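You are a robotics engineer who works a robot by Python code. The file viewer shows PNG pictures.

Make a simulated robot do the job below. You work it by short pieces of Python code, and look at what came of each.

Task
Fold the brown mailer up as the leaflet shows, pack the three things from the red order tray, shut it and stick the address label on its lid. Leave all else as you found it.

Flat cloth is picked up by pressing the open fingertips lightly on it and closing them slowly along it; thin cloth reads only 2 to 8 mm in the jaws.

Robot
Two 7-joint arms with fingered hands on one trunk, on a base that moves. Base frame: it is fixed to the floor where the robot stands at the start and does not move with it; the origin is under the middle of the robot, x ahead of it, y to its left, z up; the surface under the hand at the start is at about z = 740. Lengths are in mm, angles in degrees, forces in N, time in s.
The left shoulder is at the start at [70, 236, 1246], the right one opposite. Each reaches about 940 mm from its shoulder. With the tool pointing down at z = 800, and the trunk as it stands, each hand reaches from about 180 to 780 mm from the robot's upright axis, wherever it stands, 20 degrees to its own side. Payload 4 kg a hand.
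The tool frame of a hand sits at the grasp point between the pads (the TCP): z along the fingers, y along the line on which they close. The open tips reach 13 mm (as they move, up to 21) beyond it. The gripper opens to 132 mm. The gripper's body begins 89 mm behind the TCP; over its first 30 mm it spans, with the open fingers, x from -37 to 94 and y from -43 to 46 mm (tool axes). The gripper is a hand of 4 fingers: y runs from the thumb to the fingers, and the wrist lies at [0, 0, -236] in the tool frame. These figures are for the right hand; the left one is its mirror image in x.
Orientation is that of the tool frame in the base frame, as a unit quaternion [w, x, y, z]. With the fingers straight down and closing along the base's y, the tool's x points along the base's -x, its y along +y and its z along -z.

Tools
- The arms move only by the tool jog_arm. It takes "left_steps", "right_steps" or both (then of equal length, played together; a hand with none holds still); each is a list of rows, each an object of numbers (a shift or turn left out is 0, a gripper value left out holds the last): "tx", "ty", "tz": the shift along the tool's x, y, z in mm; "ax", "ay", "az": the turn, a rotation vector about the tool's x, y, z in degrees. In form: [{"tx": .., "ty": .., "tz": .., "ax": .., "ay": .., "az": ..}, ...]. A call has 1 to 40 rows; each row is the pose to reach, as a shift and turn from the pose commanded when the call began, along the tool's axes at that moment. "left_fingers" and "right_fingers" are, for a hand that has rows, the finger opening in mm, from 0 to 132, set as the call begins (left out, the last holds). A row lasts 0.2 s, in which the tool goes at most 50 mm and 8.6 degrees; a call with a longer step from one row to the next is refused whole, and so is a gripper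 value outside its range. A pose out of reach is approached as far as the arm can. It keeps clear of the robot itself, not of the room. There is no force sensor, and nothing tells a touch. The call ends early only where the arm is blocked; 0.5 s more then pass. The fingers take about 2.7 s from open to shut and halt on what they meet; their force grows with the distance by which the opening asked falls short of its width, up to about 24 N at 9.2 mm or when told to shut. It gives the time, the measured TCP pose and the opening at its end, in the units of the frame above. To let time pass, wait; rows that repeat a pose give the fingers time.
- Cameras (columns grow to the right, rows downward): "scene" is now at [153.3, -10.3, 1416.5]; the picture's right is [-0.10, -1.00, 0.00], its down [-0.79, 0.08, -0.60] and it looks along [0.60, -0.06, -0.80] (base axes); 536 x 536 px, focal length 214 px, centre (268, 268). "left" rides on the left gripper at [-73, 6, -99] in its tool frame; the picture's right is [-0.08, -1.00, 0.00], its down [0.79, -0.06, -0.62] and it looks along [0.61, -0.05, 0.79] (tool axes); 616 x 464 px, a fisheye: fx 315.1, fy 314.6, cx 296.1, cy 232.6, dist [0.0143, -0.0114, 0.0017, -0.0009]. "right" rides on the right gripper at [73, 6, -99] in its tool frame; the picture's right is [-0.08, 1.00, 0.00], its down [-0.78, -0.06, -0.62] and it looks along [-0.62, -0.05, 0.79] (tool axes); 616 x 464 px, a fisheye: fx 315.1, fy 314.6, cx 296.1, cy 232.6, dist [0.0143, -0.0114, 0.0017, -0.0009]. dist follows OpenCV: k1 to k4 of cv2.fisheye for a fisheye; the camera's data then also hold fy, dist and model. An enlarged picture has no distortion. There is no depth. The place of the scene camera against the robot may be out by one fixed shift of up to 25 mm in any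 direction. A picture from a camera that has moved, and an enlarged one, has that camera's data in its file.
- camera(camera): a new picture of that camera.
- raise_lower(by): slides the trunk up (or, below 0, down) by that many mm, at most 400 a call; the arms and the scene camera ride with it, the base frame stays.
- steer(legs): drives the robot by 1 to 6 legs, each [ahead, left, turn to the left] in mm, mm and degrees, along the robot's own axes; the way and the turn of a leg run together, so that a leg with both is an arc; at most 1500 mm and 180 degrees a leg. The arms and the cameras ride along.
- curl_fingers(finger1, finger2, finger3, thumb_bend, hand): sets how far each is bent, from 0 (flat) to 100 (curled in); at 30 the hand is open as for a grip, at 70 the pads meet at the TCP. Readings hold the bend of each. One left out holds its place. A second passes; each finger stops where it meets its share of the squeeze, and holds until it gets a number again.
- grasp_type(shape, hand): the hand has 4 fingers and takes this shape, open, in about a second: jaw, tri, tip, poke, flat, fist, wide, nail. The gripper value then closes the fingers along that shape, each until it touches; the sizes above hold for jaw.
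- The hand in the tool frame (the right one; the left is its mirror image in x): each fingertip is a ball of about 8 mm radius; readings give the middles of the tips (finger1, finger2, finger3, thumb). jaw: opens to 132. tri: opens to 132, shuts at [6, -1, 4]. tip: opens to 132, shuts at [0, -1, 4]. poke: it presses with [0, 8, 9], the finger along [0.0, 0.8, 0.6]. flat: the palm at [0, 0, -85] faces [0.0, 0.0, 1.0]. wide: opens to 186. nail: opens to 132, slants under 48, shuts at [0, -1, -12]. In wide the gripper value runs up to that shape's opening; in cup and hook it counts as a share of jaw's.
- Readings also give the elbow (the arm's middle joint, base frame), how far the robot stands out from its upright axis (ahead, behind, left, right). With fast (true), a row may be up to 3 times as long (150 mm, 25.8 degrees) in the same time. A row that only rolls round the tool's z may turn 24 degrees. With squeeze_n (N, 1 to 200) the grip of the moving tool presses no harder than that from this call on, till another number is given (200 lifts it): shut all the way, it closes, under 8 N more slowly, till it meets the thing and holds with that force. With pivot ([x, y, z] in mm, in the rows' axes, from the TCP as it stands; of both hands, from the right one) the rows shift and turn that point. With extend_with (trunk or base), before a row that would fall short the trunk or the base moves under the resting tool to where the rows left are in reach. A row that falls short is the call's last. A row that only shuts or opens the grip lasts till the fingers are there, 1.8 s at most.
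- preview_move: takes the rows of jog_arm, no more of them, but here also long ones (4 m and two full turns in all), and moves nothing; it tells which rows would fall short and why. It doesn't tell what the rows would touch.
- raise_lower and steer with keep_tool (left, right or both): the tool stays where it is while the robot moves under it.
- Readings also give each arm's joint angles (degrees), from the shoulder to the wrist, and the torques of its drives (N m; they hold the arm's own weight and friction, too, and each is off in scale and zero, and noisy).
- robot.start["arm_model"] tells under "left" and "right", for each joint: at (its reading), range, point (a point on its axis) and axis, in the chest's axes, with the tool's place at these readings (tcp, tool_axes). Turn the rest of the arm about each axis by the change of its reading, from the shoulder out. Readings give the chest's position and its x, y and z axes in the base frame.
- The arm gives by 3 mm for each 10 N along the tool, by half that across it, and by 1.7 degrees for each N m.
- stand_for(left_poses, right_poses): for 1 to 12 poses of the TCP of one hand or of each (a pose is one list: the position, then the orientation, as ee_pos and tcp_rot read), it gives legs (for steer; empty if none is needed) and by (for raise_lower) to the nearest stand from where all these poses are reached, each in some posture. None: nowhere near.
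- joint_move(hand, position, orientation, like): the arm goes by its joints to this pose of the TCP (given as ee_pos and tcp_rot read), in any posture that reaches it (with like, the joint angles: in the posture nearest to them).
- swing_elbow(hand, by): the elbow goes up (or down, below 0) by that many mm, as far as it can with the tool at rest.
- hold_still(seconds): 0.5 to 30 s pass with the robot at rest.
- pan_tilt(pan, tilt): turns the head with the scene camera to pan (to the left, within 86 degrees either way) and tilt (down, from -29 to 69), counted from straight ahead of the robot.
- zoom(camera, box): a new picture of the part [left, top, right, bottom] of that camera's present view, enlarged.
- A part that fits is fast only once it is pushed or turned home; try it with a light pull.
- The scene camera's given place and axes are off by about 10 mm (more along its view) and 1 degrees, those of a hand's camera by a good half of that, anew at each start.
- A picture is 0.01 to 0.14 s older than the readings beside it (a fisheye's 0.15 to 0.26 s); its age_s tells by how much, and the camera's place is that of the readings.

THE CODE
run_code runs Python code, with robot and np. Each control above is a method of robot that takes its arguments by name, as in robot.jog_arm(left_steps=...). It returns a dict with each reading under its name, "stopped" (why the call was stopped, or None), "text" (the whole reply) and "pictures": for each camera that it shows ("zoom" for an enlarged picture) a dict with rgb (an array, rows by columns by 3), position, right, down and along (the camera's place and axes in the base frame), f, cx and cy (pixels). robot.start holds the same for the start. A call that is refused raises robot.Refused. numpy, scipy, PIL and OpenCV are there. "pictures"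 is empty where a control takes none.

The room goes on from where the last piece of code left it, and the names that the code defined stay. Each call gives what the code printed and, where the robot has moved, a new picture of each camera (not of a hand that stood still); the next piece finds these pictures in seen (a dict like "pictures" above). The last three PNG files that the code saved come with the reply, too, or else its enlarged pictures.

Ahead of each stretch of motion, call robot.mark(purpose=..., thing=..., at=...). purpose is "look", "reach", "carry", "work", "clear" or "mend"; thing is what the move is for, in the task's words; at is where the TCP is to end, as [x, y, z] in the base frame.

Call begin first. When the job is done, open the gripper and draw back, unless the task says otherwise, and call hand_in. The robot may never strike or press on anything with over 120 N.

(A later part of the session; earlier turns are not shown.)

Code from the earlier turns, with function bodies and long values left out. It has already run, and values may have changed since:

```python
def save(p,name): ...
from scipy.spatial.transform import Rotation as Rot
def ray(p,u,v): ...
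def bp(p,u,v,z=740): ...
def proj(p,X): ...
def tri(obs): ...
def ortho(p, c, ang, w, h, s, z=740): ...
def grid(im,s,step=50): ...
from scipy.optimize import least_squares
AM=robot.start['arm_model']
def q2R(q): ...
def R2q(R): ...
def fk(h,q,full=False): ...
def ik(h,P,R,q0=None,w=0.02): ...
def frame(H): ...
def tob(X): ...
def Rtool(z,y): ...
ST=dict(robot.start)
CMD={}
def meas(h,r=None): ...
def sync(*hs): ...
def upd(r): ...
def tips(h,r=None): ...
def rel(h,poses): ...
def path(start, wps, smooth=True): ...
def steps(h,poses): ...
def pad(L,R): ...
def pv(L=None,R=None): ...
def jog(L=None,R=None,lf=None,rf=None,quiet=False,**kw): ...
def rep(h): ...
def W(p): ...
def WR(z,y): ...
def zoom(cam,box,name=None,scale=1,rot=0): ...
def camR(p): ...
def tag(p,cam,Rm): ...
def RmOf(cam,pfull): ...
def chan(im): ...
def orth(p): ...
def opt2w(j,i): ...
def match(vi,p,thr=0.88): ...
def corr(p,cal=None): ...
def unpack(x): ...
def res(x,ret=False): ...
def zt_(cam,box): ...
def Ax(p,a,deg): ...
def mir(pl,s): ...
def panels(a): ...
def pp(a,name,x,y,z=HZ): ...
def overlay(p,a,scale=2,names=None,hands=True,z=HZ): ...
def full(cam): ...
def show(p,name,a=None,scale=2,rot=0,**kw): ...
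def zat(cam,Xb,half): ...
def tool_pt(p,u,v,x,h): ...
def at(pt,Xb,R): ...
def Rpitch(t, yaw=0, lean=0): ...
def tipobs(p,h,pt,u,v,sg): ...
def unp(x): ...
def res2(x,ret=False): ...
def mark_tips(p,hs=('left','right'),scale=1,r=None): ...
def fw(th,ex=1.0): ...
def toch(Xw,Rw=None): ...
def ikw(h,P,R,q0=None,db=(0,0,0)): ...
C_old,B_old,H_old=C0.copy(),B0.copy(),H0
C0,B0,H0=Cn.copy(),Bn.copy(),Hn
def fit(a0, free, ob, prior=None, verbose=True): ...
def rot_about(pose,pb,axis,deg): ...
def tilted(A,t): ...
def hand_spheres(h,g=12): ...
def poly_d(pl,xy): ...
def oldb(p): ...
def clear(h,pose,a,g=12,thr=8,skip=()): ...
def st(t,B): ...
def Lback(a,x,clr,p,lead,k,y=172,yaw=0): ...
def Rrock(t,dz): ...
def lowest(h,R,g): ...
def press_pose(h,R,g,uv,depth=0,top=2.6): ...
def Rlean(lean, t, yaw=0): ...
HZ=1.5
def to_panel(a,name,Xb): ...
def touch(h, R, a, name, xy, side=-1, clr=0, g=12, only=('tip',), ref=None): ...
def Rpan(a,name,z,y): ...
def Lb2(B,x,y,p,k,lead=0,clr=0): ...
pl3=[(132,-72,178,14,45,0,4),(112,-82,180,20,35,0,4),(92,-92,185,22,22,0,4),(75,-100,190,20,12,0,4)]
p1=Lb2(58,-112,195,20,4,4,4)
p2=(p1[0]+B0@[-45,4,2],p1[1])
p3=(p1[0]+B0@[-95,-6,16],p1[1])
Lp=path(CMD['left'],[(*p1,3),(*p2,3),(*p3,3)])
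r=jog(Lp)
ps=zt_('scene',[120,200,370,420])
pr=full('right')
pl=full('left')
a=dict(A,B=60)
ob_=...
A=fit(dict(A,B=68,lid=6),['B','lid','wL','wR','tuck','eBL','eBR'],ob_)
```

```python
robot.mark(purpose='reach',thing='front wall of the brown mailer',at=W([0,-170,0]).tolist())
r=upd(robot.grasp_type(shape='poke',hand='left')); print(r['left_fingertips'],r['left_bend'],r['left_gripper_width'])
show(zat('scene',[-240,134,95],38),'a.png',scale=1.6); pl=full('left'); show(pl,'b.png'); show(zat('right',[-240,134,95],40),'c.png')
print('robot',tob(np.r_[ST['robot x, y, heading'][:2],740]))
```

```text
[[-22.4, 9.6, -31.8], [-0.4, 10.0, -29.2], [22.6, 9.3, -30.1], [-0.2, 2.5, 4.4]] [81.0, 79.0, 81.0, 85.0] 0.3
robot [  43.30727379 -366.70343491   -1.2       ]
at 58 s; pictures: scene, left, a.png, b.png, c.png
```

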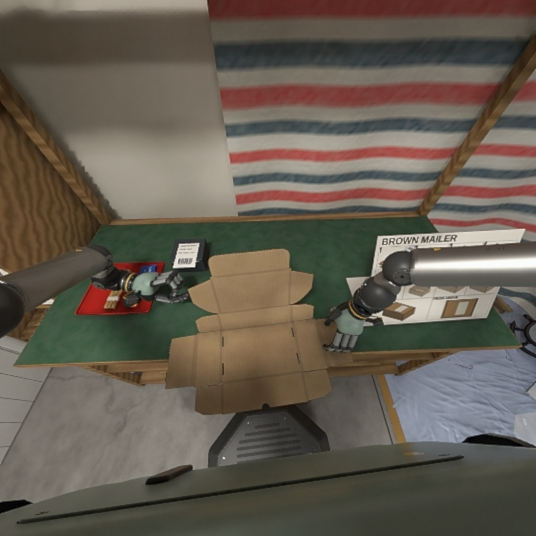

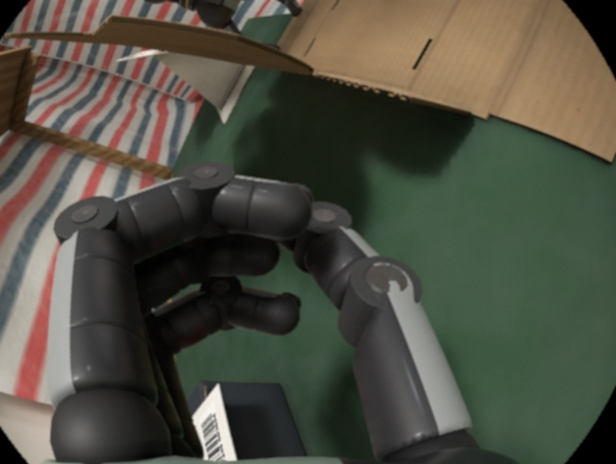

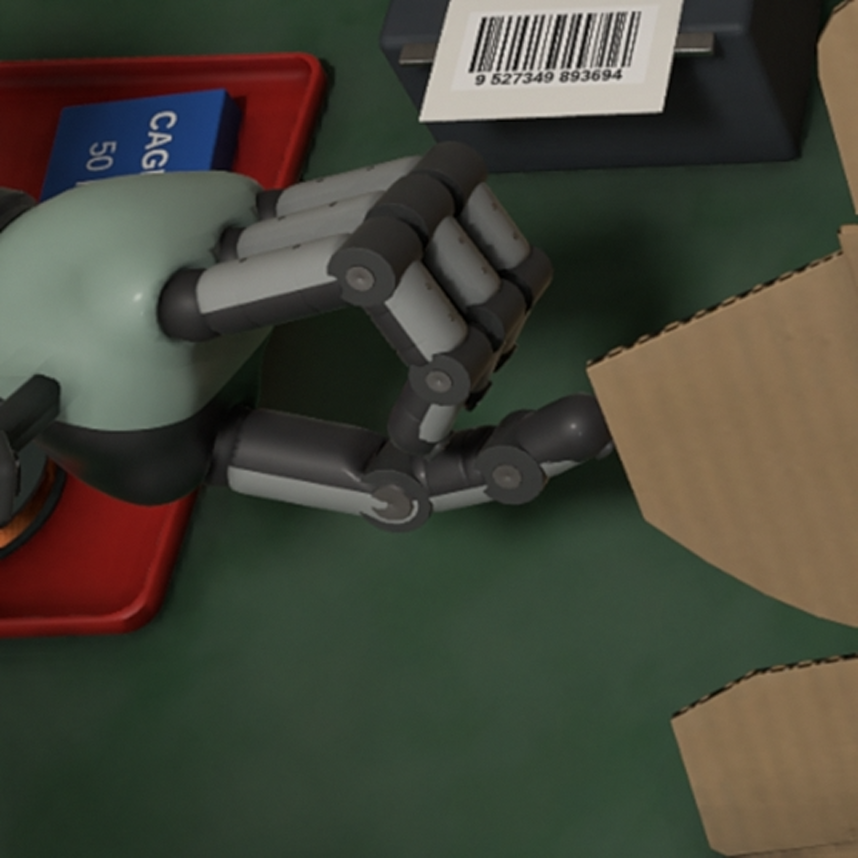

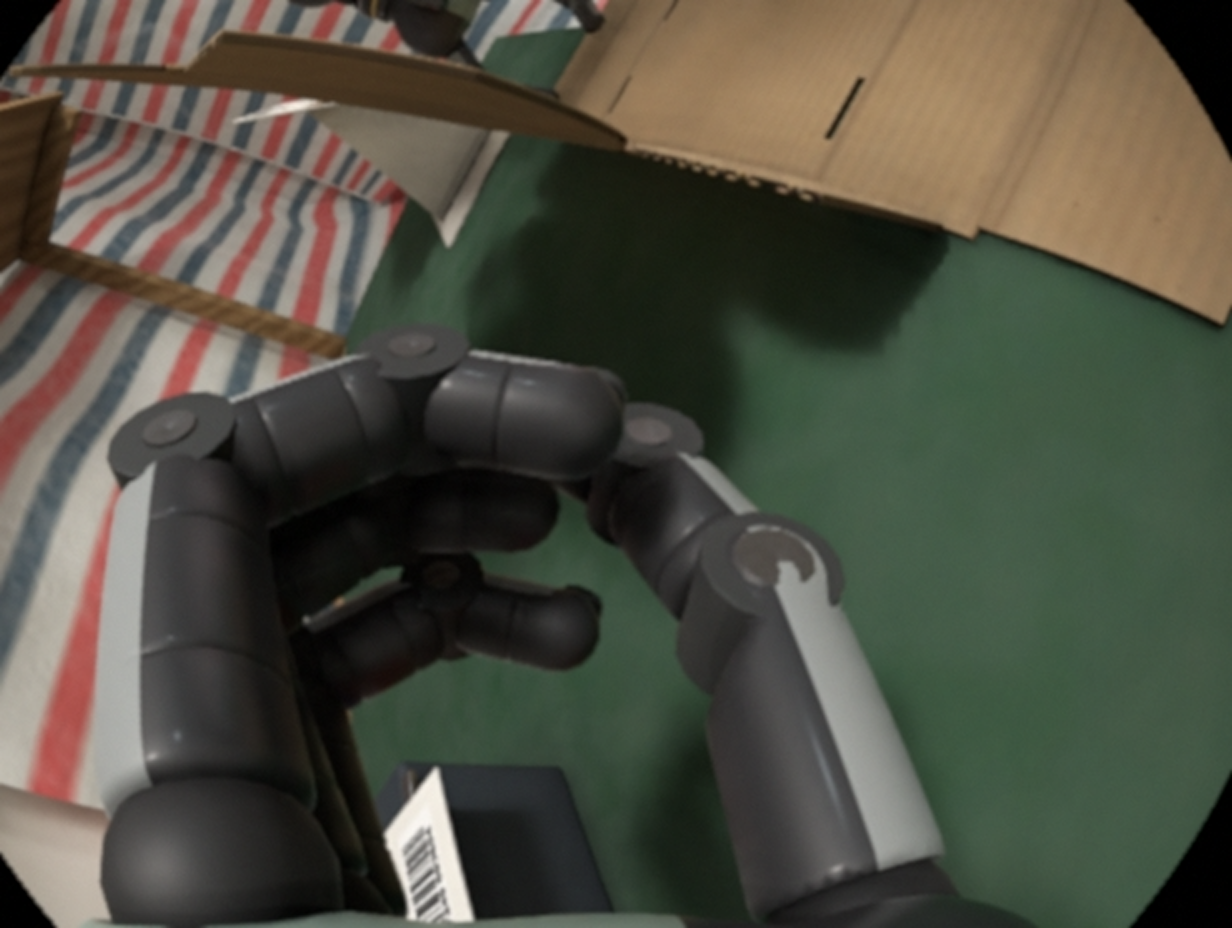

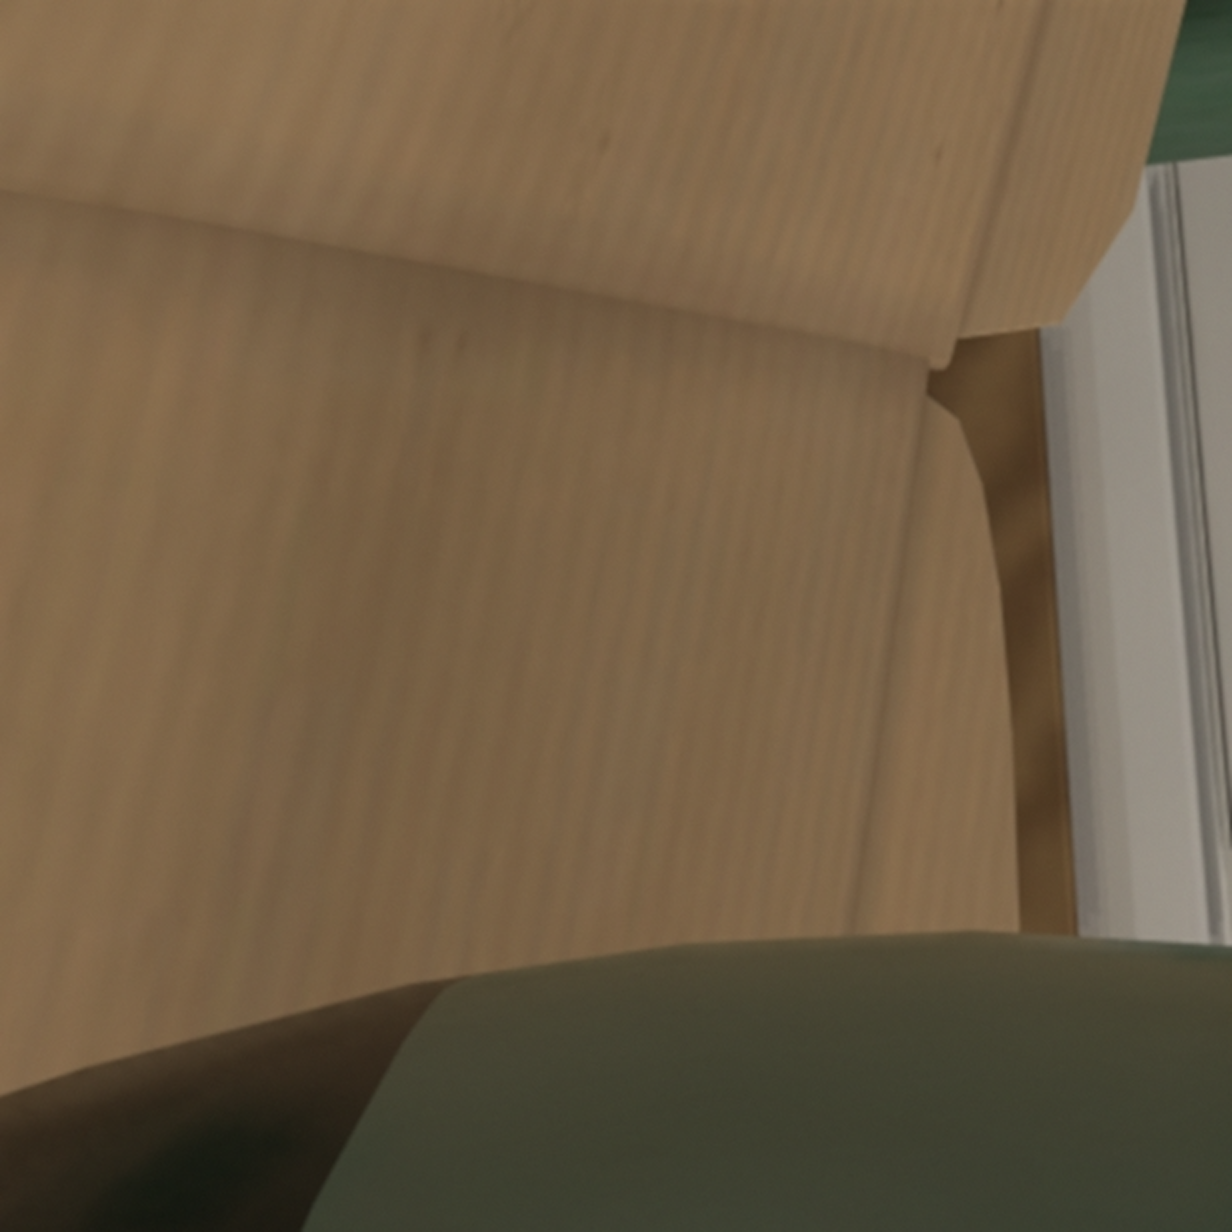

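```python
def rodr(a,t):
    K=np.array([[0,-a[2],a[1]],[a[2],0,-a[0]],[-a[1],a[0],0]]); return np.eye(3)+np.sin(t)*K+(1-np.cos(t))*K@K
AX={h:(np.array(AM[h]['axis'])/np.linalg.norm(AM[h]['axis'],axis=1)[:,None],np.array(AM[h]['point']),np.array(AM[h]['at']),np.array(AM[h]['tcp']),np.array(AM[h]['tool_axes']).T,np.array(AM[h]['range'])) for h in AM}
def fk(h,q,full=False):
    ax,pt,a0,tcp,ta,_=AX[h]; R=np.eye(3); t=np.zeros(3); pts=[]
    for i in range(7):
        pts.append(R@pt[i]+t); Ri=rodr(ax[i],np.radians(q[i]-a0[i])); t=R@(pt[i]-Ri@pt[i])+t; R=R@Ri
    return (R@tcp+t,R@ta,np.array(pts)) if full else (R@tcp+t,R@ta)
_hs=hand_spheres
def chain_s(x,pts,rs,nm):
    S=[]; pts=[np.array(p,float) for p in pts]
    for i in range(len(pts)-1):
        for s in np.linspace(0,1,5)[:-1]:
            p=pts[i]*(1-s)+pts[i+1]*s; S.append((x,p[0],p[1],rs[i]*(1-s)+rs[i+1]*s,nm+('tip' if i==0 and s==0 else str(i))))
    return S
_cache={}
def hand_spheres(h,g=12):
    if (h,g) in _cache: return _cache[h,g]
    a,nm=_hs('right',12 if isinstance(g,str) else g)
    if isinstance(g,str):
        keep=[i for i,n in enumerate(nm) if n[0] not in 'ft']; S=[tuple(a[i])+(nm[i],) for i in keep]
        if g=='poke':
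            for x,n in ((23,'f1'),(0,'f2'),(-23,'f3')): S+=chain_s(x,[(9.5,-30.5),(31,-24),(55,-45),(36,-90)],[8,9.5,10.5,11],n+'c')
            S+=chain_s(0,[(2.5,4.4),(-14,-11),(-27,-43),(-34,-88)],[9,10.5,12,13],'th')
        a=np.array([s[:4] for s in S],float); nm=[s[4] for s in S]
    a=a.copy()
    if h=='left': a[:,0]*=-1
    _cache[h,g]=(a,nm); return a,nm
from scipy.spatial import ConvexHull
_hull={}
def hull(k,pl):
    if k not in _hull: _hull[k]=ConvexHull(np.array(pl,float)).equations
    return _hull[k]
def dist_all(X,r,PN,skip=()):
    # X in the bench frame; signed clearances of spheres
    out={}
    for k,(T,pl) in PN.items():
        if k.startswith('slot') or k in skip: continue
        l=(X-T[:3,3])@T[:3,:3]; E=hull(k,pl); dp=np.maximum(0,l[:,:2]@E[:,:2].T+E[:,2]).max(1)
        out[k]=np.hypot(dp,np.maximum(0,abs(l[:,2]-HZ)-HZ))-r
    out['table']=np.hypot(np.maximum(0,-36-X[:,1]),np.maximum(0,X[:,2]))-r+np.minimum(0,np.maximum(-36-X[:,1],X[:,2]))
    Xo=(X@B0.T+C0-C_old)@B_old
    for k,(lo,hi) in OBST.items():
        out[k]=np.linalg.norm(np.maximum(0,np.maximum(np.array(lo)-Xo,Xo-np.array(hi))),axis=1)-r
    out['leaflet']=np.linalg.norm(np.maximum(0,np.stack([303-Xo[:,0],(-133-Xo[:,1])*.87+Xo[:,2]*.46,Xo[:,2]-285,Xo[:,1]-80],1)),axis=1)-r
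    return out
OBST={'dispenser':((-340,125,0),(-212,290,76)),'tray':((-655,0,0),(-395,240,40))}
def clear(h,pose,a,g=12,thr=8,skip=()):
    S,nm=hand_spheres(h,g); X=tob(pose[0]+S[:,:3]@pose[1].T); out={}
    for k,d in dist_all(X,S[:,3],panels(a),skip).items():
        i=d.argmin()
        if d[i]<thr+(10 if k in('leaflet','dispenser','tray') else 0): out[k]=(nm[i],round(float(d[i])))
    return out
def chestT(db=(0,0,0)):
    a=np.radians(ST['robot x, y, heading'][2]); M=np.array([[np.cos(a),-np.sin(a),0],[np.sin(a),np.cos(a),0],[0,0,1]])
    return B0.T@M,tob(np.array(ST['chest position']))+np.array(db,float)
def logR(R):
    v=np.array([R[2,1]-R[1,2],R[0,2]-R[2,0],R[1,0]-R[0,1]])/2; s=np.linalg.norm(v); c=(np.trace(R)-1)/2
    return v*(np.arctan2(s,c)/s) if s>1e-9 else v
def opt(h,g,pt,Xb,a,Rpref,q0,db=(0,0,0),marg=7,free=('thtip',),soft=('th0',),skip=(),wR=0.12,other=None,side=None):
    # hand pose with tool point pt at Xb (bench frame), clear of all, near Rpref (world)
    M,c=chestT(db); S,nm=hand_spheres(h,g); PN=panels(a); rg=AX[h][5]; mid=rg.mean(1); half=(rg[:,1]-rg[:,0])/2
    mg=np.array([-99 if n in free else (1.0 if n in soft else marg) for n in nm]); Rb=B0.T@Rpref; pt=np.array(pt,float); q0=np.array(q0,float)
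    if other is not None:
        So,_=hand_spheres(other[0],other[2]); Xo=tob(other[1][0]+So[:,:3]@other[1][1].T)
    def f(q):
        p,R,J=fk(h,q,True); p=M@p+c; R=M@R; J=J@M.T+c
        X=np.r_[p+S[:,:3]@R.T,[J[3]*(1-s)+J[4]*s for s in (0,.25,.5,.75,1)]]; r=np.r_[S[:,3],[55,48,48,48,55]]; m=np.r_[mg,[15]*5]
        out=[(p+R@pt-Xb)*3,np.degrees(logR(R@Rb.T))*wR,np.maximum(0,abs(q-mid)-(half-10))*0.6,(q-q0)*0.03,[max(0,28-q[3])*.5]]
        for k,d in dist_all(X,r,PN,skip).items(): out.append(np.maximum(0,m+(12 if k in('leaflet','dispenser','tray') else 0)-d)*(1.0))
        Xc=(X-c)@M; dbody=np.linalg.norm(np.maximum(0,np.stack([Xc[:,0]-150,abs(Xc[:,1])-190,-330-Xc[:,2]],1)),axis=1)-r; out.append(np.maximum(0,15-dbody)*.5)
        if other is not None: out.append(np.maximum(0,15-(np.linalg.norm(X[:,None]-Xo[None],axis=2)-r[:,None]-So[None,:,3]).min(1)))
        return np.concatenate(out)
    s=least_squares(f,np.clip(q0,rg[:,0]+.5,rg[:,1]-.5),bounds=(rg[:,0],rg[:,1]),max_nfev=40,diff_step=1e-4)
    p,R=fk(h,s.x); R=B0@M@R; R=Rot.from_matrix(R).as_matrix(); return (at(pt,Xb,R),R),s.x
TT=np.array([0,2.5,4.4])
def outer(a,name,x,y,d): return pp(a,name,x,y,-d)
def ang(R1,R2): return np.degrees(Rot.from_matrix(R1.T@R2).magnitude())
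def report(h,g,K,states,qs):
    for p,a,q in zip(K,states,qs):
        Rb=B0.T@p[1]; print(tob(p[0]).round(),'z',Rb[:,2].round(2),'y',Rb[:,1].round(2),np.round(q).astype(int),clear(h,p,a,g,thr=4))
DB=(-22,-122,0)
states=[dict(A,F=f) for f in (0,0,0,25,55,85,110,137)]
tg=[outer(states[0],'F',40,-172,24),outer(states[0],'F',40,-137,17)]+[outer(a,'F',40,-137,9) for a in states[2:]]
prefs=[WR([.6,.65,-.45],[0,0,1])]*3+[WR([.6,.6,-.55],[0,0,1]),WR([.6,.5,-.65],[0,.3,1]),WR([.55,.4,-.75],[.3,.5,1]),WR([.5,.3,-.8],[.5,.6,1]),WR([.45,.2,-.87],[.7,.6,1])]
q=ikw('left',W(tg[0]),prefs[0],None,DB)[0]; K=[];qs=[]
for X,a,Rp_ in zip(tg,states,prefs):
    p,q=opt('left','poke',TT,X,a,Rp_,q,DB,other=('right',meas('right'),60)); K.append(p); qs.append(q)
report('left','poke',K,states,qs); print(ST['left_joint angles'])
```

```text
[  71. -186.  -24.] z [ 0.66  0.65 -0.38] y [0.26 0.28 0.93] [-15  31 -63 107  16  -6   6] {}
[  68. -151.  -16.] z [ 0.48  0.79 -0.38] y [ 0.76 -0.15  0.63] [  0  28 -85 104  47 -15 -34] {}
[  68. -151.   -9.] z [ 0.48  0.79 -0.37] y [0.47 0.12 0.87] [  6  28 -94 104  53 -18  -5] {'F': ('thtip', 0)}
[  70. -151.   17.] z [ 0.3   0.94 -0.16] y [0.33 0.05 0.94] [  3  17 -98  92  74  -6  -3] {'F': ('thtip', 0)}
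[  67. -134.   45.] z [ 0.49  0.85 -0.16] y [0.28 0.02 0.96] [ 10  28 -99 104  61  -8   3] {'F': ('thtip', 0)}
[  65. -106.   60.] z [ 0.54  0.84 -0.11] y [0.05 0.09 0.99] [  23   28 -111  103   66  -11   24] {'F': ('thtip', 0)}
[ 62. -80.  63.] z [ 0.52  0.66 -0.54] y [0.38 0.38 0.84] [  50   32 -118  120   39  -49   41] {'F': ('thtip', 0)}
[ 60. -53.  53.] z [ 0.5   0.52 -0.69] y [0.55 0.42 0.72] [  58   33 -108  118   -5  -48   70] {'F': ('thtip', 0)}
[67.9, 36.7, -108.2, 43.4, -63.4, 84.3, 20.4]
at 58 s; pictures: none, as the robot has not moved
```

```python
robot.mark(purpose='reach',thing='front wall of the brown mailer',at=W([68,-150,-16]).tolist())
r=upd(robot.steer(legs=[[-120,30,0]],keep_tool='right')); print(r['stopped'],r['robot x, y, heading'],r['chest position']); rep('right'); sync('left'); rep('left')
prefs=[WR([.68,.6,-.42],[0,0,1])]*3+[WR([.66,.6,-.45],[0,0,1]),WR([.64,.58,-.5],[0,0,1]),WR([.6,.52,-.6],[0,.1,1]),WR([.56,.44,-.7],[.1,.3,1]),WR([.52,.34,-.78],[.3,.5,1])]
K=[(at(TT,X,R),R) for X,R in zip(tg,prefs)]
q=None;qs=[]
for p in K: q=ikw('left',*p,q)[0]; qs.append(q)
report('left','poke',K,states,qs)
Lp=path(CMD['left'],[(W([-130,-150,95]),WR([.82,.4,-.4],[0,.1,1]),6),(W([20,-205,35]),prefs[0],5),(*K[0],3),(*K[1],3)])
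for p in Lp: print(tob(p[0]).round(),clear('left',p,A,'poke'))
Lf=path(K[1],[(*K[2],1),(*K[3],3),(*K[4],3),(*K[5],3),(*K[6],3),(*K[7],3)])
r=pv(Lp+Lf)
show(zt_('scene',[120,170,400,420]),'a.png',A)
```

```text
None [41.2, -401.9, 25.0] [46.1, -403.0, 1244.1]
right tcp [242.4  16.9  18.7] err [ 0.3 -0.5  5. ] rot err [0.5 0.2 0.3] open 60.1 q [86, 50, -118, 95, -50, 8, -40] 
    tips [[262.6, -21.1, 11.2], [240.6, -21.4, 16.5], [218.2, -20.6, 22.7], [242.2, 56.9, 12.4]] bend [52.0, 52.0, 52.0, 52.0]
left tcp [-229.6    9.8   91.9] err [0. 0. 0.] rot err [0. 0. 0.] open 0.3 q [68, 37, -108, 44, -64, 84, 20] 
    tips [[-257.8, 0.3, 120.3], [-258.2, 20.3, 109.7], [-256.6, 40.2, 99.1], [-226.5, 8.6, 90.8]] bend [81.0, 80.0, 81.0, 34.0]
[  71. -186.  -24.] z [ 0.68  0.6  -0.42] y [0.32 0.28 0.91] [-15  32 -59 109   9 -10   6] {}
[  68. -151.  -17.] z [ 0.68  0.6  -0.42] y [0.32 0.28 0.91] [ -4  35 -67 109  13 -13  14] {'F': ('f3ctip', -7)}
[  68. -151.   -9.] z [ 0.68  0.6  -0.42] y [0.32 0.28 0.91] [ -3  35 -69 110  14 -14  14] {'F': ('thtip', 0)}
[  68. -150.   18.] z [ 0.66  0.6  -0.45] y [0.33 0.3  0.89] [ -2  36 -69 116  15 -21  14] {'F': ('thtip', 0)}
[  67. -134.   46.] z [ 0.64  0.58 -0.5 ] y [0.37 0.34 0.87] [  1  37 -67 121  10 -31  17] {'F': ('f3ctip', -2)}
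[  64. -106.   63.] z [ 0.6   0.52 -0.6 ] y [0.39 0.46 0.79] [  6  34 -60 123  -8 -43  34] {'F': ('thtip', 0)}
[ 62. -79.  65.] z [ 0.56  0.44 -0.7 ] y [0.42 0.57 0.7 ] [ 16  31 -56 120 -32 -49  60] {'F': ('thtip', 0)}
[ 60. -53.  54.] z [ 0.52  0.34 -0.78] y [0.5  0.62 0.6 ] [ 37  31 -69 113 -46 -42  83] {'F': ('thtip', 0)}
[-219.  -25.   93.] {}
[-207.  -58.   94.] {}
[-193.  -89.   95.] {}
[-175. -115.   95.] {}
[-154. -136.   95.] {}
[-130. -150.   95.] {}
[-100. -161.   91.] {}
[ -67. -174.   81.] {}
[ -33. -186.   67.] {}
[  -3. -197.   51.] {}
[  20. -205.   35.] {}
[  40. -205.   13.] {}
[  60. -197.  -12.] {}
[  71. -186.  -24.] {'F': ('f3c0', 6)}
[  74. -175.  -23.] {'F': ('f3c0', -3)}
[  74. -164.  -22.] {'F': ('f3c0', -8)}
[  68. -151.  -17.] {'F': ('f3ctip', -7)}
L steps 33 (np.float64(38.8), np.float64(6.0))
every row is in reach
left fingertips at the last pose, as now bent (base frame): [[449.0, -293.0, 830.0], [458.0, -273.0, 827.0], [468.0, -252.0, 824.0], [468.0, -283.0, 792.0]]
at 61 s; pictures: scene, left, a.png
```

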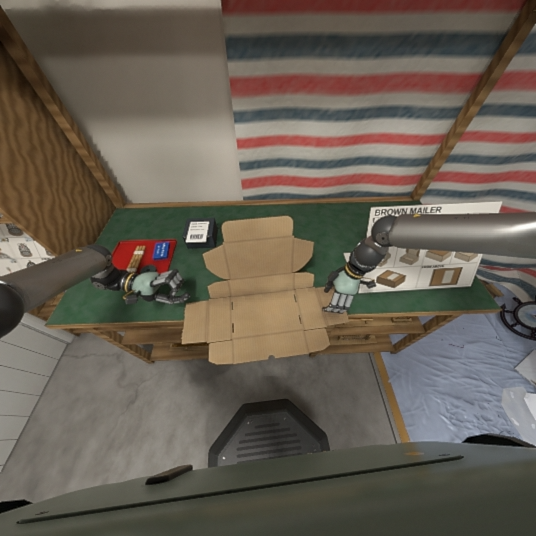

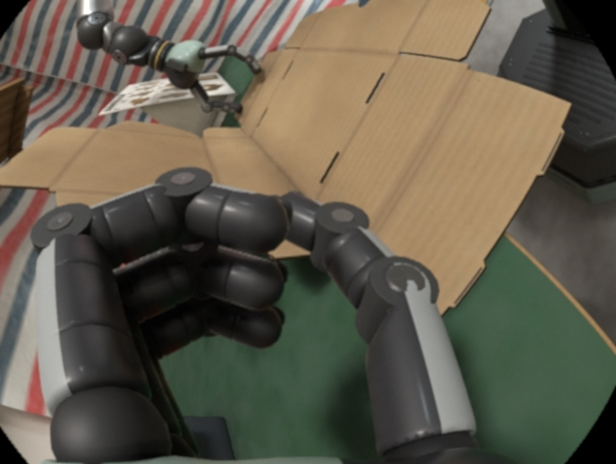

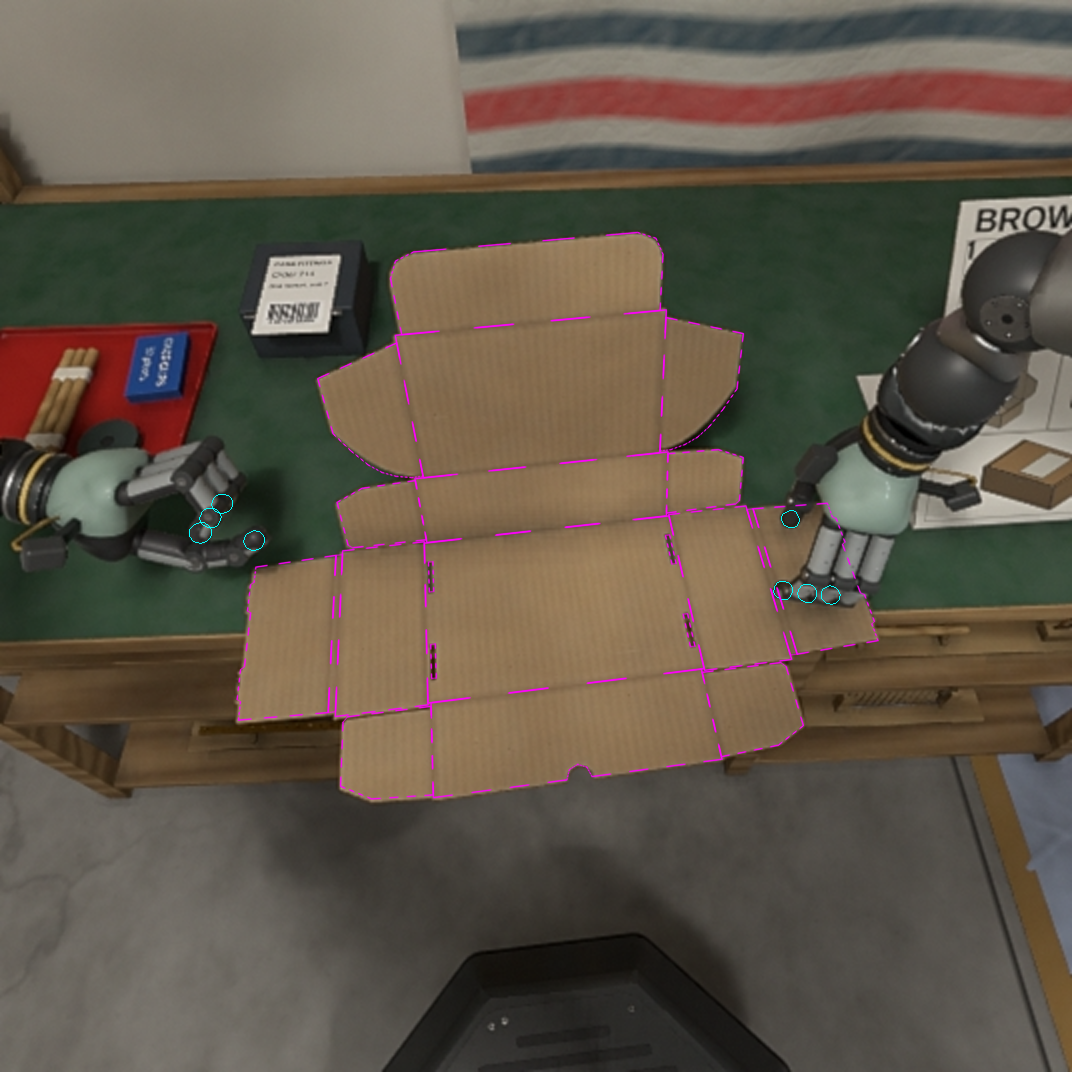

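```python
states=[dict(A,F=f) for f in (0,0,0,25,55,85,110,134)]
tg=[outer(states[0],'F',62,-170,18),outer(states[0],'F',62,-139,14)]+[outer(a,'F',62,-138.5,9) for a in states[2:]]
prefs=[WR([.42,.84,-.33],[0,0,1])]*3+[WR([.43,.82,-.37],[0,0,1]),WR([.45,.78,-.44],[0,0,1]),WR([.5,.66,-.56],[0,.1,1]),WR([.52,.52,-.68],[.1,.3,1]),WR([.52,.4,-.75],[.3,.5,1])]
K=[(at(TT,X,R),R) for X,R in zip(tg,prefs)]
q=None;qs=[]
for p in K: q=ikw('left',*p,q)[0]; qs.append(q)
report('left','poke',K,states,qs)
Lp=path(CMD['left'],[(W([-120,-150,92]),WR([.75,.54,-.38],[0,.1,1]),6),(W([45,-200,32]),prefs[0],5),(*K[0],3),(*K[1],3)])
print([clear('left',p,A,'poke',thr=4) for p in Lp])
Lf=path(K[1],[(*K[2],1),(*K[3],3),(*K[4],3),(*K[5],3),(*K[6],3),(*K[7],3)])
r=pv(Lp+Lf)
if 'every row is in reach' in r['text']:
    r=jog(Lp); show(zat('scene',[60,-150,0],60),'a.png',A,scale=1.5); show(full('left'),'b.png',A)
```

```text
[  94. -183.  -18.] z [ 0.42  0.84 -0.33] y [0.15 0.3  0.94] [-20  17 -67 100  38  -1  -1] {}
[  92. -152.  -14.] z [ 0.42  0.84 -0.33] y [0.15 0.3  0.94] [-14  18 -70 100  41  -6   3] {'F': ('f3ctip', -5)}
[  92. -152.   -9.] z [ 0.42  0.84 -0.33] y [0.15 0.3  0.94] [-14  19 -70 101  41  -7   2] {'F': ('f3ctip', -1)}
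[  91. -150.   19.] z [ 0.43  0.82 -0.37] y [0.17 0.33 0.93] [-13  20 -71 108  41 -14  -1] {'F': ('f3ctip', 0)}
[  90. -134.   47.] z [ 0.45  0.78 -0.44] y [0.22 0.38 0.9 ] [ -9  22 -71 115  40 -27  -3] {'F': ('thtip', 0)}
[  87. -105.   64.] z [ 0.5   0.66 -0.56] y [0.28 0.49 0.83] [  2  26 -70 121  26 -45  13] {'F': ('thtip', 0)}
[ 84. -77.  66.] z [ 0.52  0.52 -0.68] y [0.37 0.58 0.73] [ 14  28 -61 120 -14 -55  47] {'F': ('thtip', 0)}
[ 82. -52.  56.] z [ 0.52  0.4  -0.75] y [0.47 0.61 0.65] [ 29  27 -64 113 -41 -49  73] {'F': ('thtip', 0)}
[{}, {}, {}, {}, {}, {}, {}, {}, {}, {}, {}, {}, {}, {}, {}, {'F': ('f3c0', 3)}, {'F': ('f3ctip', -5)}]
L steps 33 (np.float64(41.9), np.float64(7.4))
every row is in reach
left fingertips at the last pose, as now bent (base frame): [[455.0, -315.0, 832.0], [464.0, -294.0, 829.0], [473.0, -273.0, 826.0], [476.0, -304.0, 795.0]]
left tcp [  94.4 -152.8  -13.9] err [ 2.7 -0.6  0.2] rot err [-0.   0.2 -0.2] open 0.3 q [-19, 16, -63, 100, 35, -3, -1] 
    tips [[102.2, -186.9, 7.8], [81.6, -177.5, 7.8], [61.9, -166.3, 7.8], [96.2, -150.3, -15.5]] bend [81.0, 80.0, 81.0, 34.0]
at 66 s; pictures: scene, left, a.png, b.png
```

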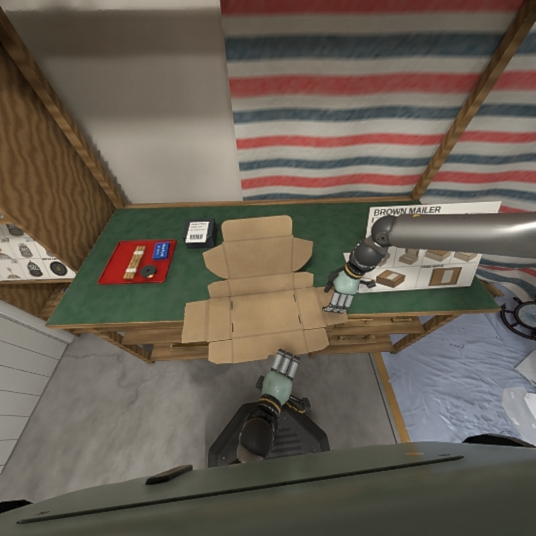

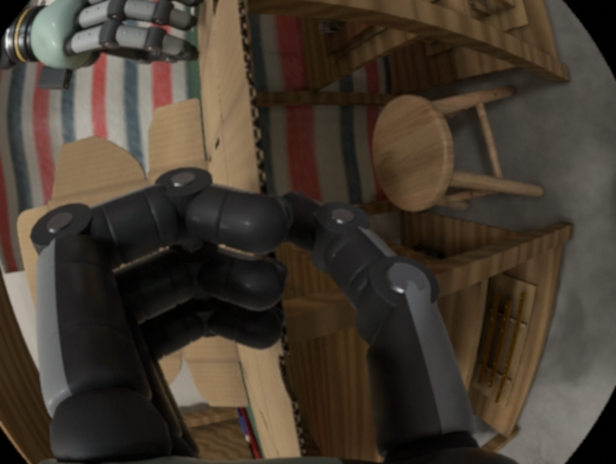

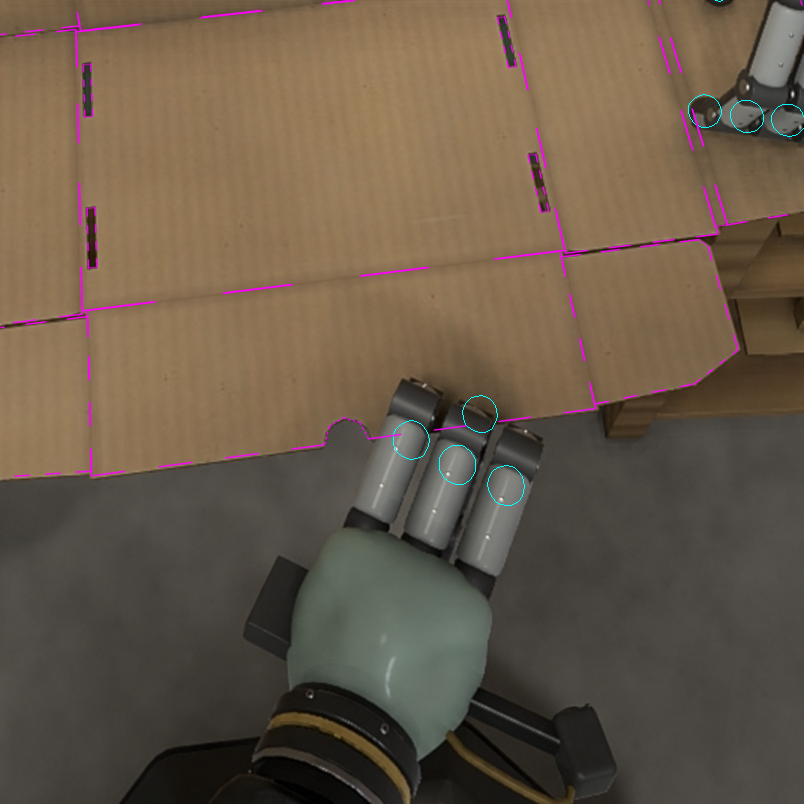

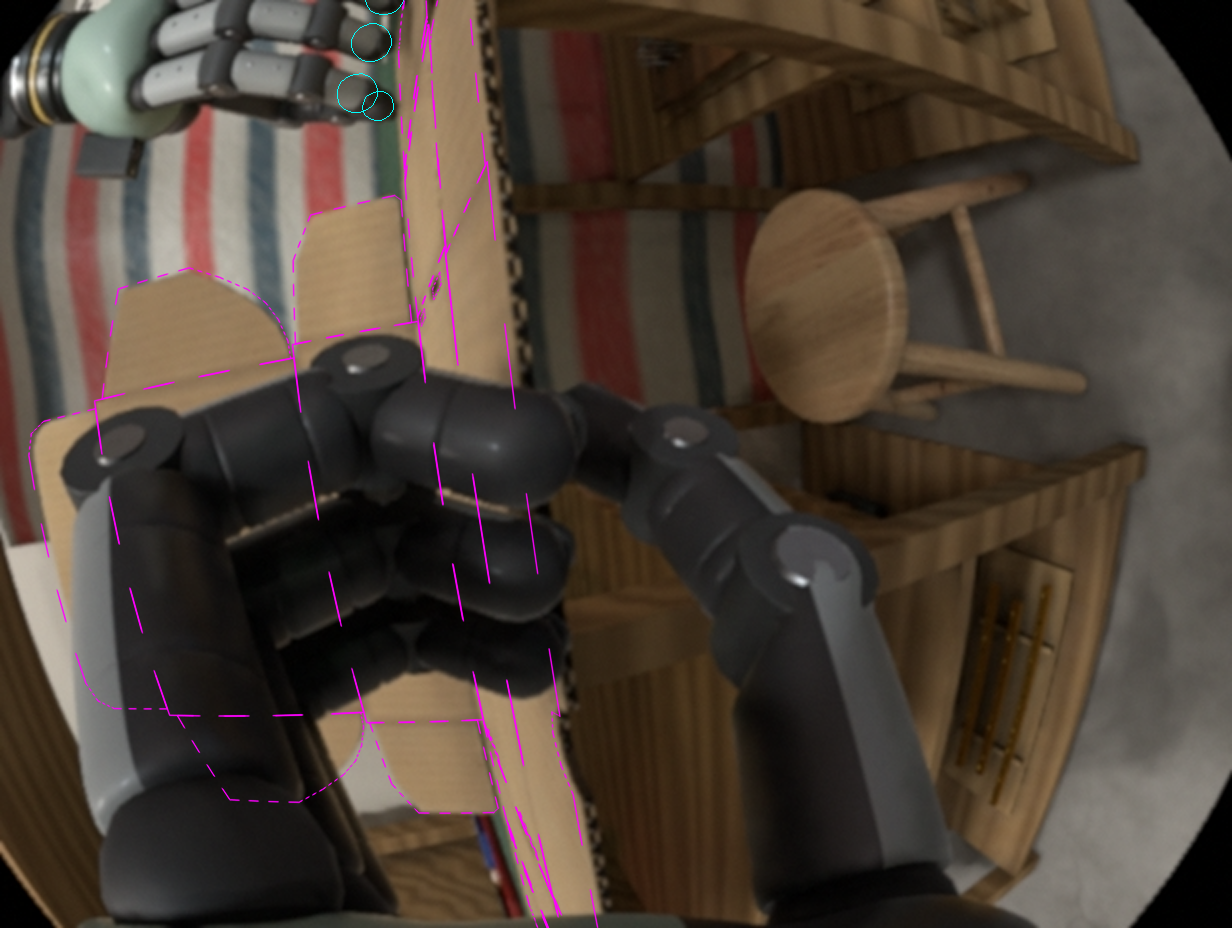

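```python
robot.mark(purpose='work',thing='fold up and crease the front wall of the brown mailer',at=Lf[-1][0].tolist())
r=jog(Lf); print(r['left_fingertips'],r['left_joint torques'])
a=dict(A,F=134); ps=zt_('scene',[170,230,370,390]); pr=full('right'); show(ps,'a.png',a); show(pr,'b.png',a)
```

```text
left tcp [ 82.1 -52.1  55.2] err [ 0.3  0.3 -1.1] rot err [0.4 0.5 0.1] open 0.3 q [2, 9, -32, 113, -49, -60, 43] 
    tips [[86.7, -73.9, 89.9], [69.9, -58.9, 87.7], [54.5, -41.8, 83.7], [84.0, -51.4, 52.4]] bend [81.0, 80.0, 80.0, 34.0]
[[-22.3, 11.5, -32.7], [0.3, 11.2, -33.5], [23.5, 11.7, -31.5], [-0.5, -0.5, 3.4]] [12.59, -7.33, 1.11, 9.1, 1.03, 2.04, -0.03]
at 70 s; pictures: scene, left, a.png, b.png
```

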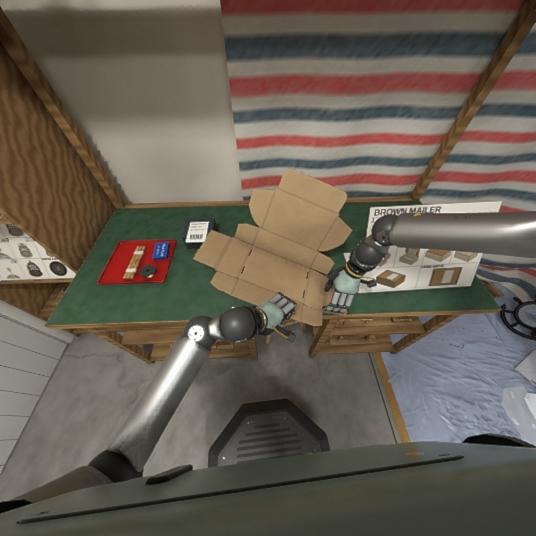

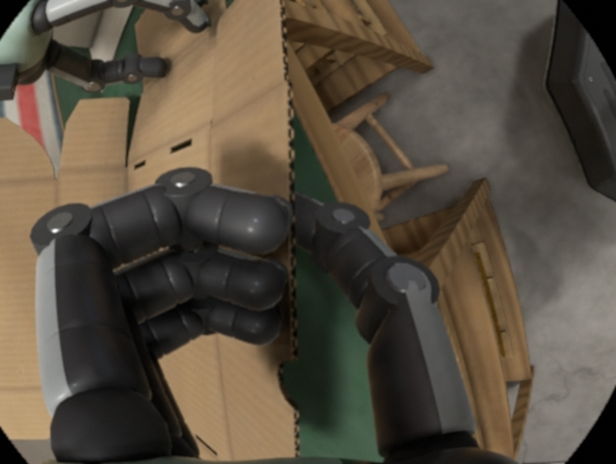

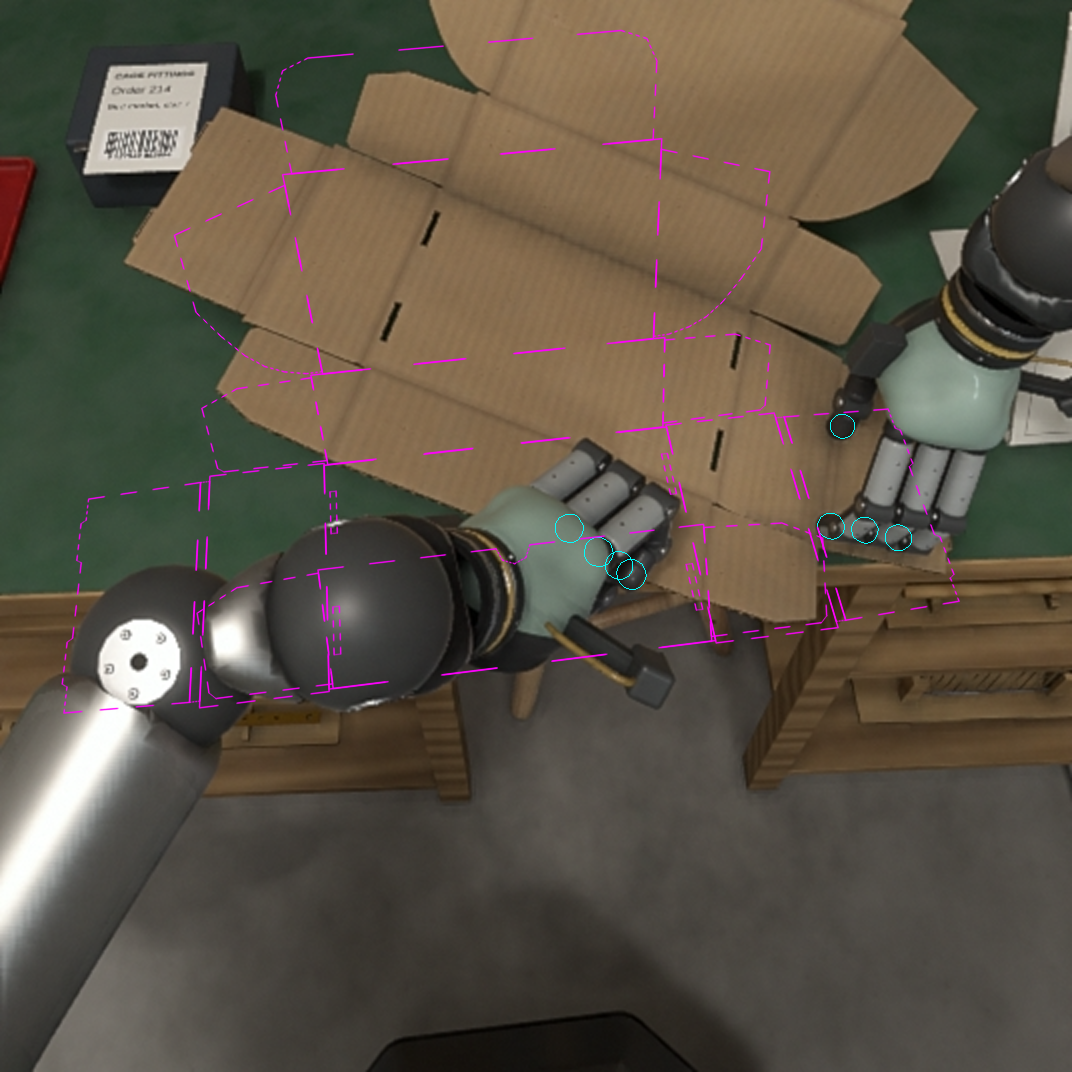

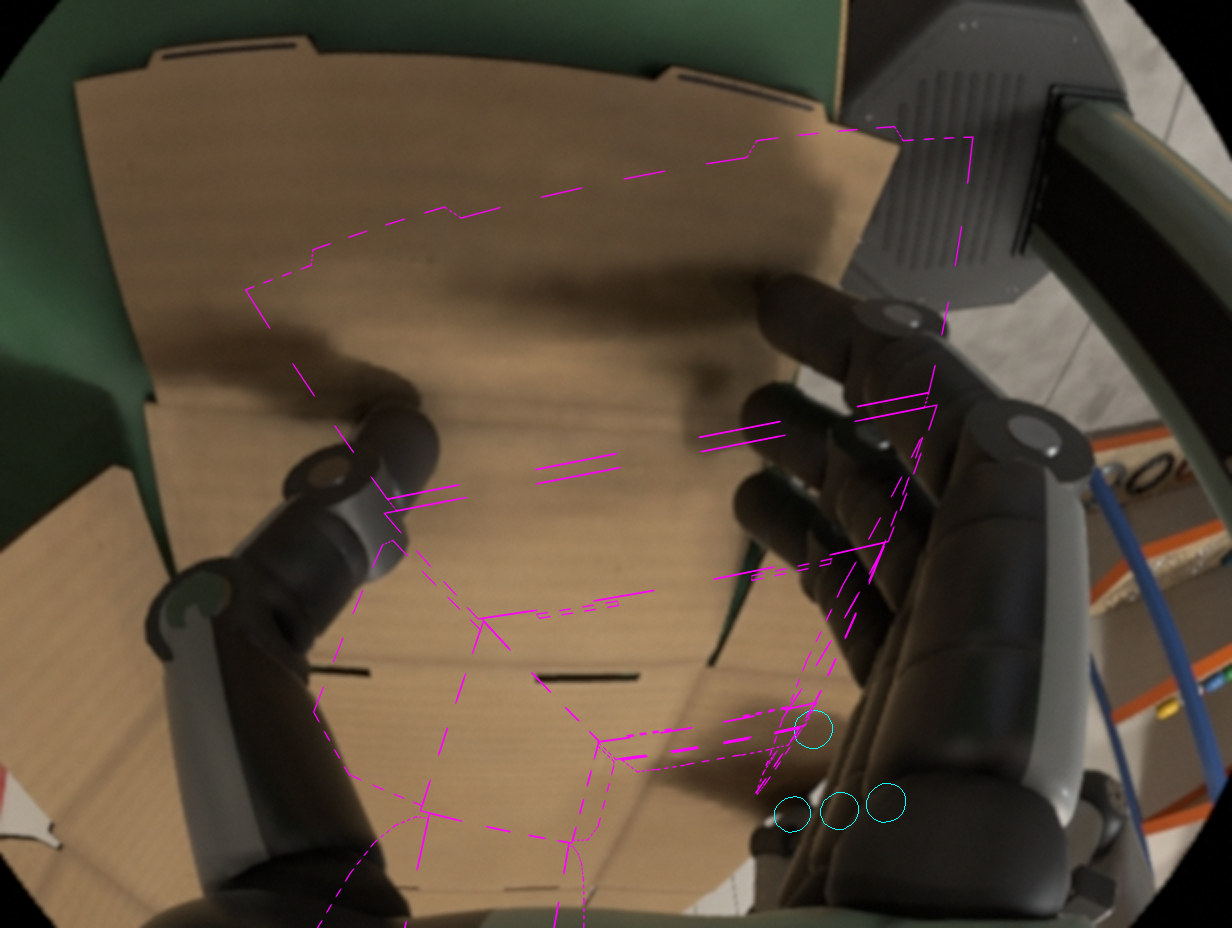

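```python
ps=zt_('scene',[150,160,380,350]); pl=full('left'); show(ps,'a.png',scale=2); show(pl,'b.png')
```

```text
at 70 s; pictures: a.png, b.png
```

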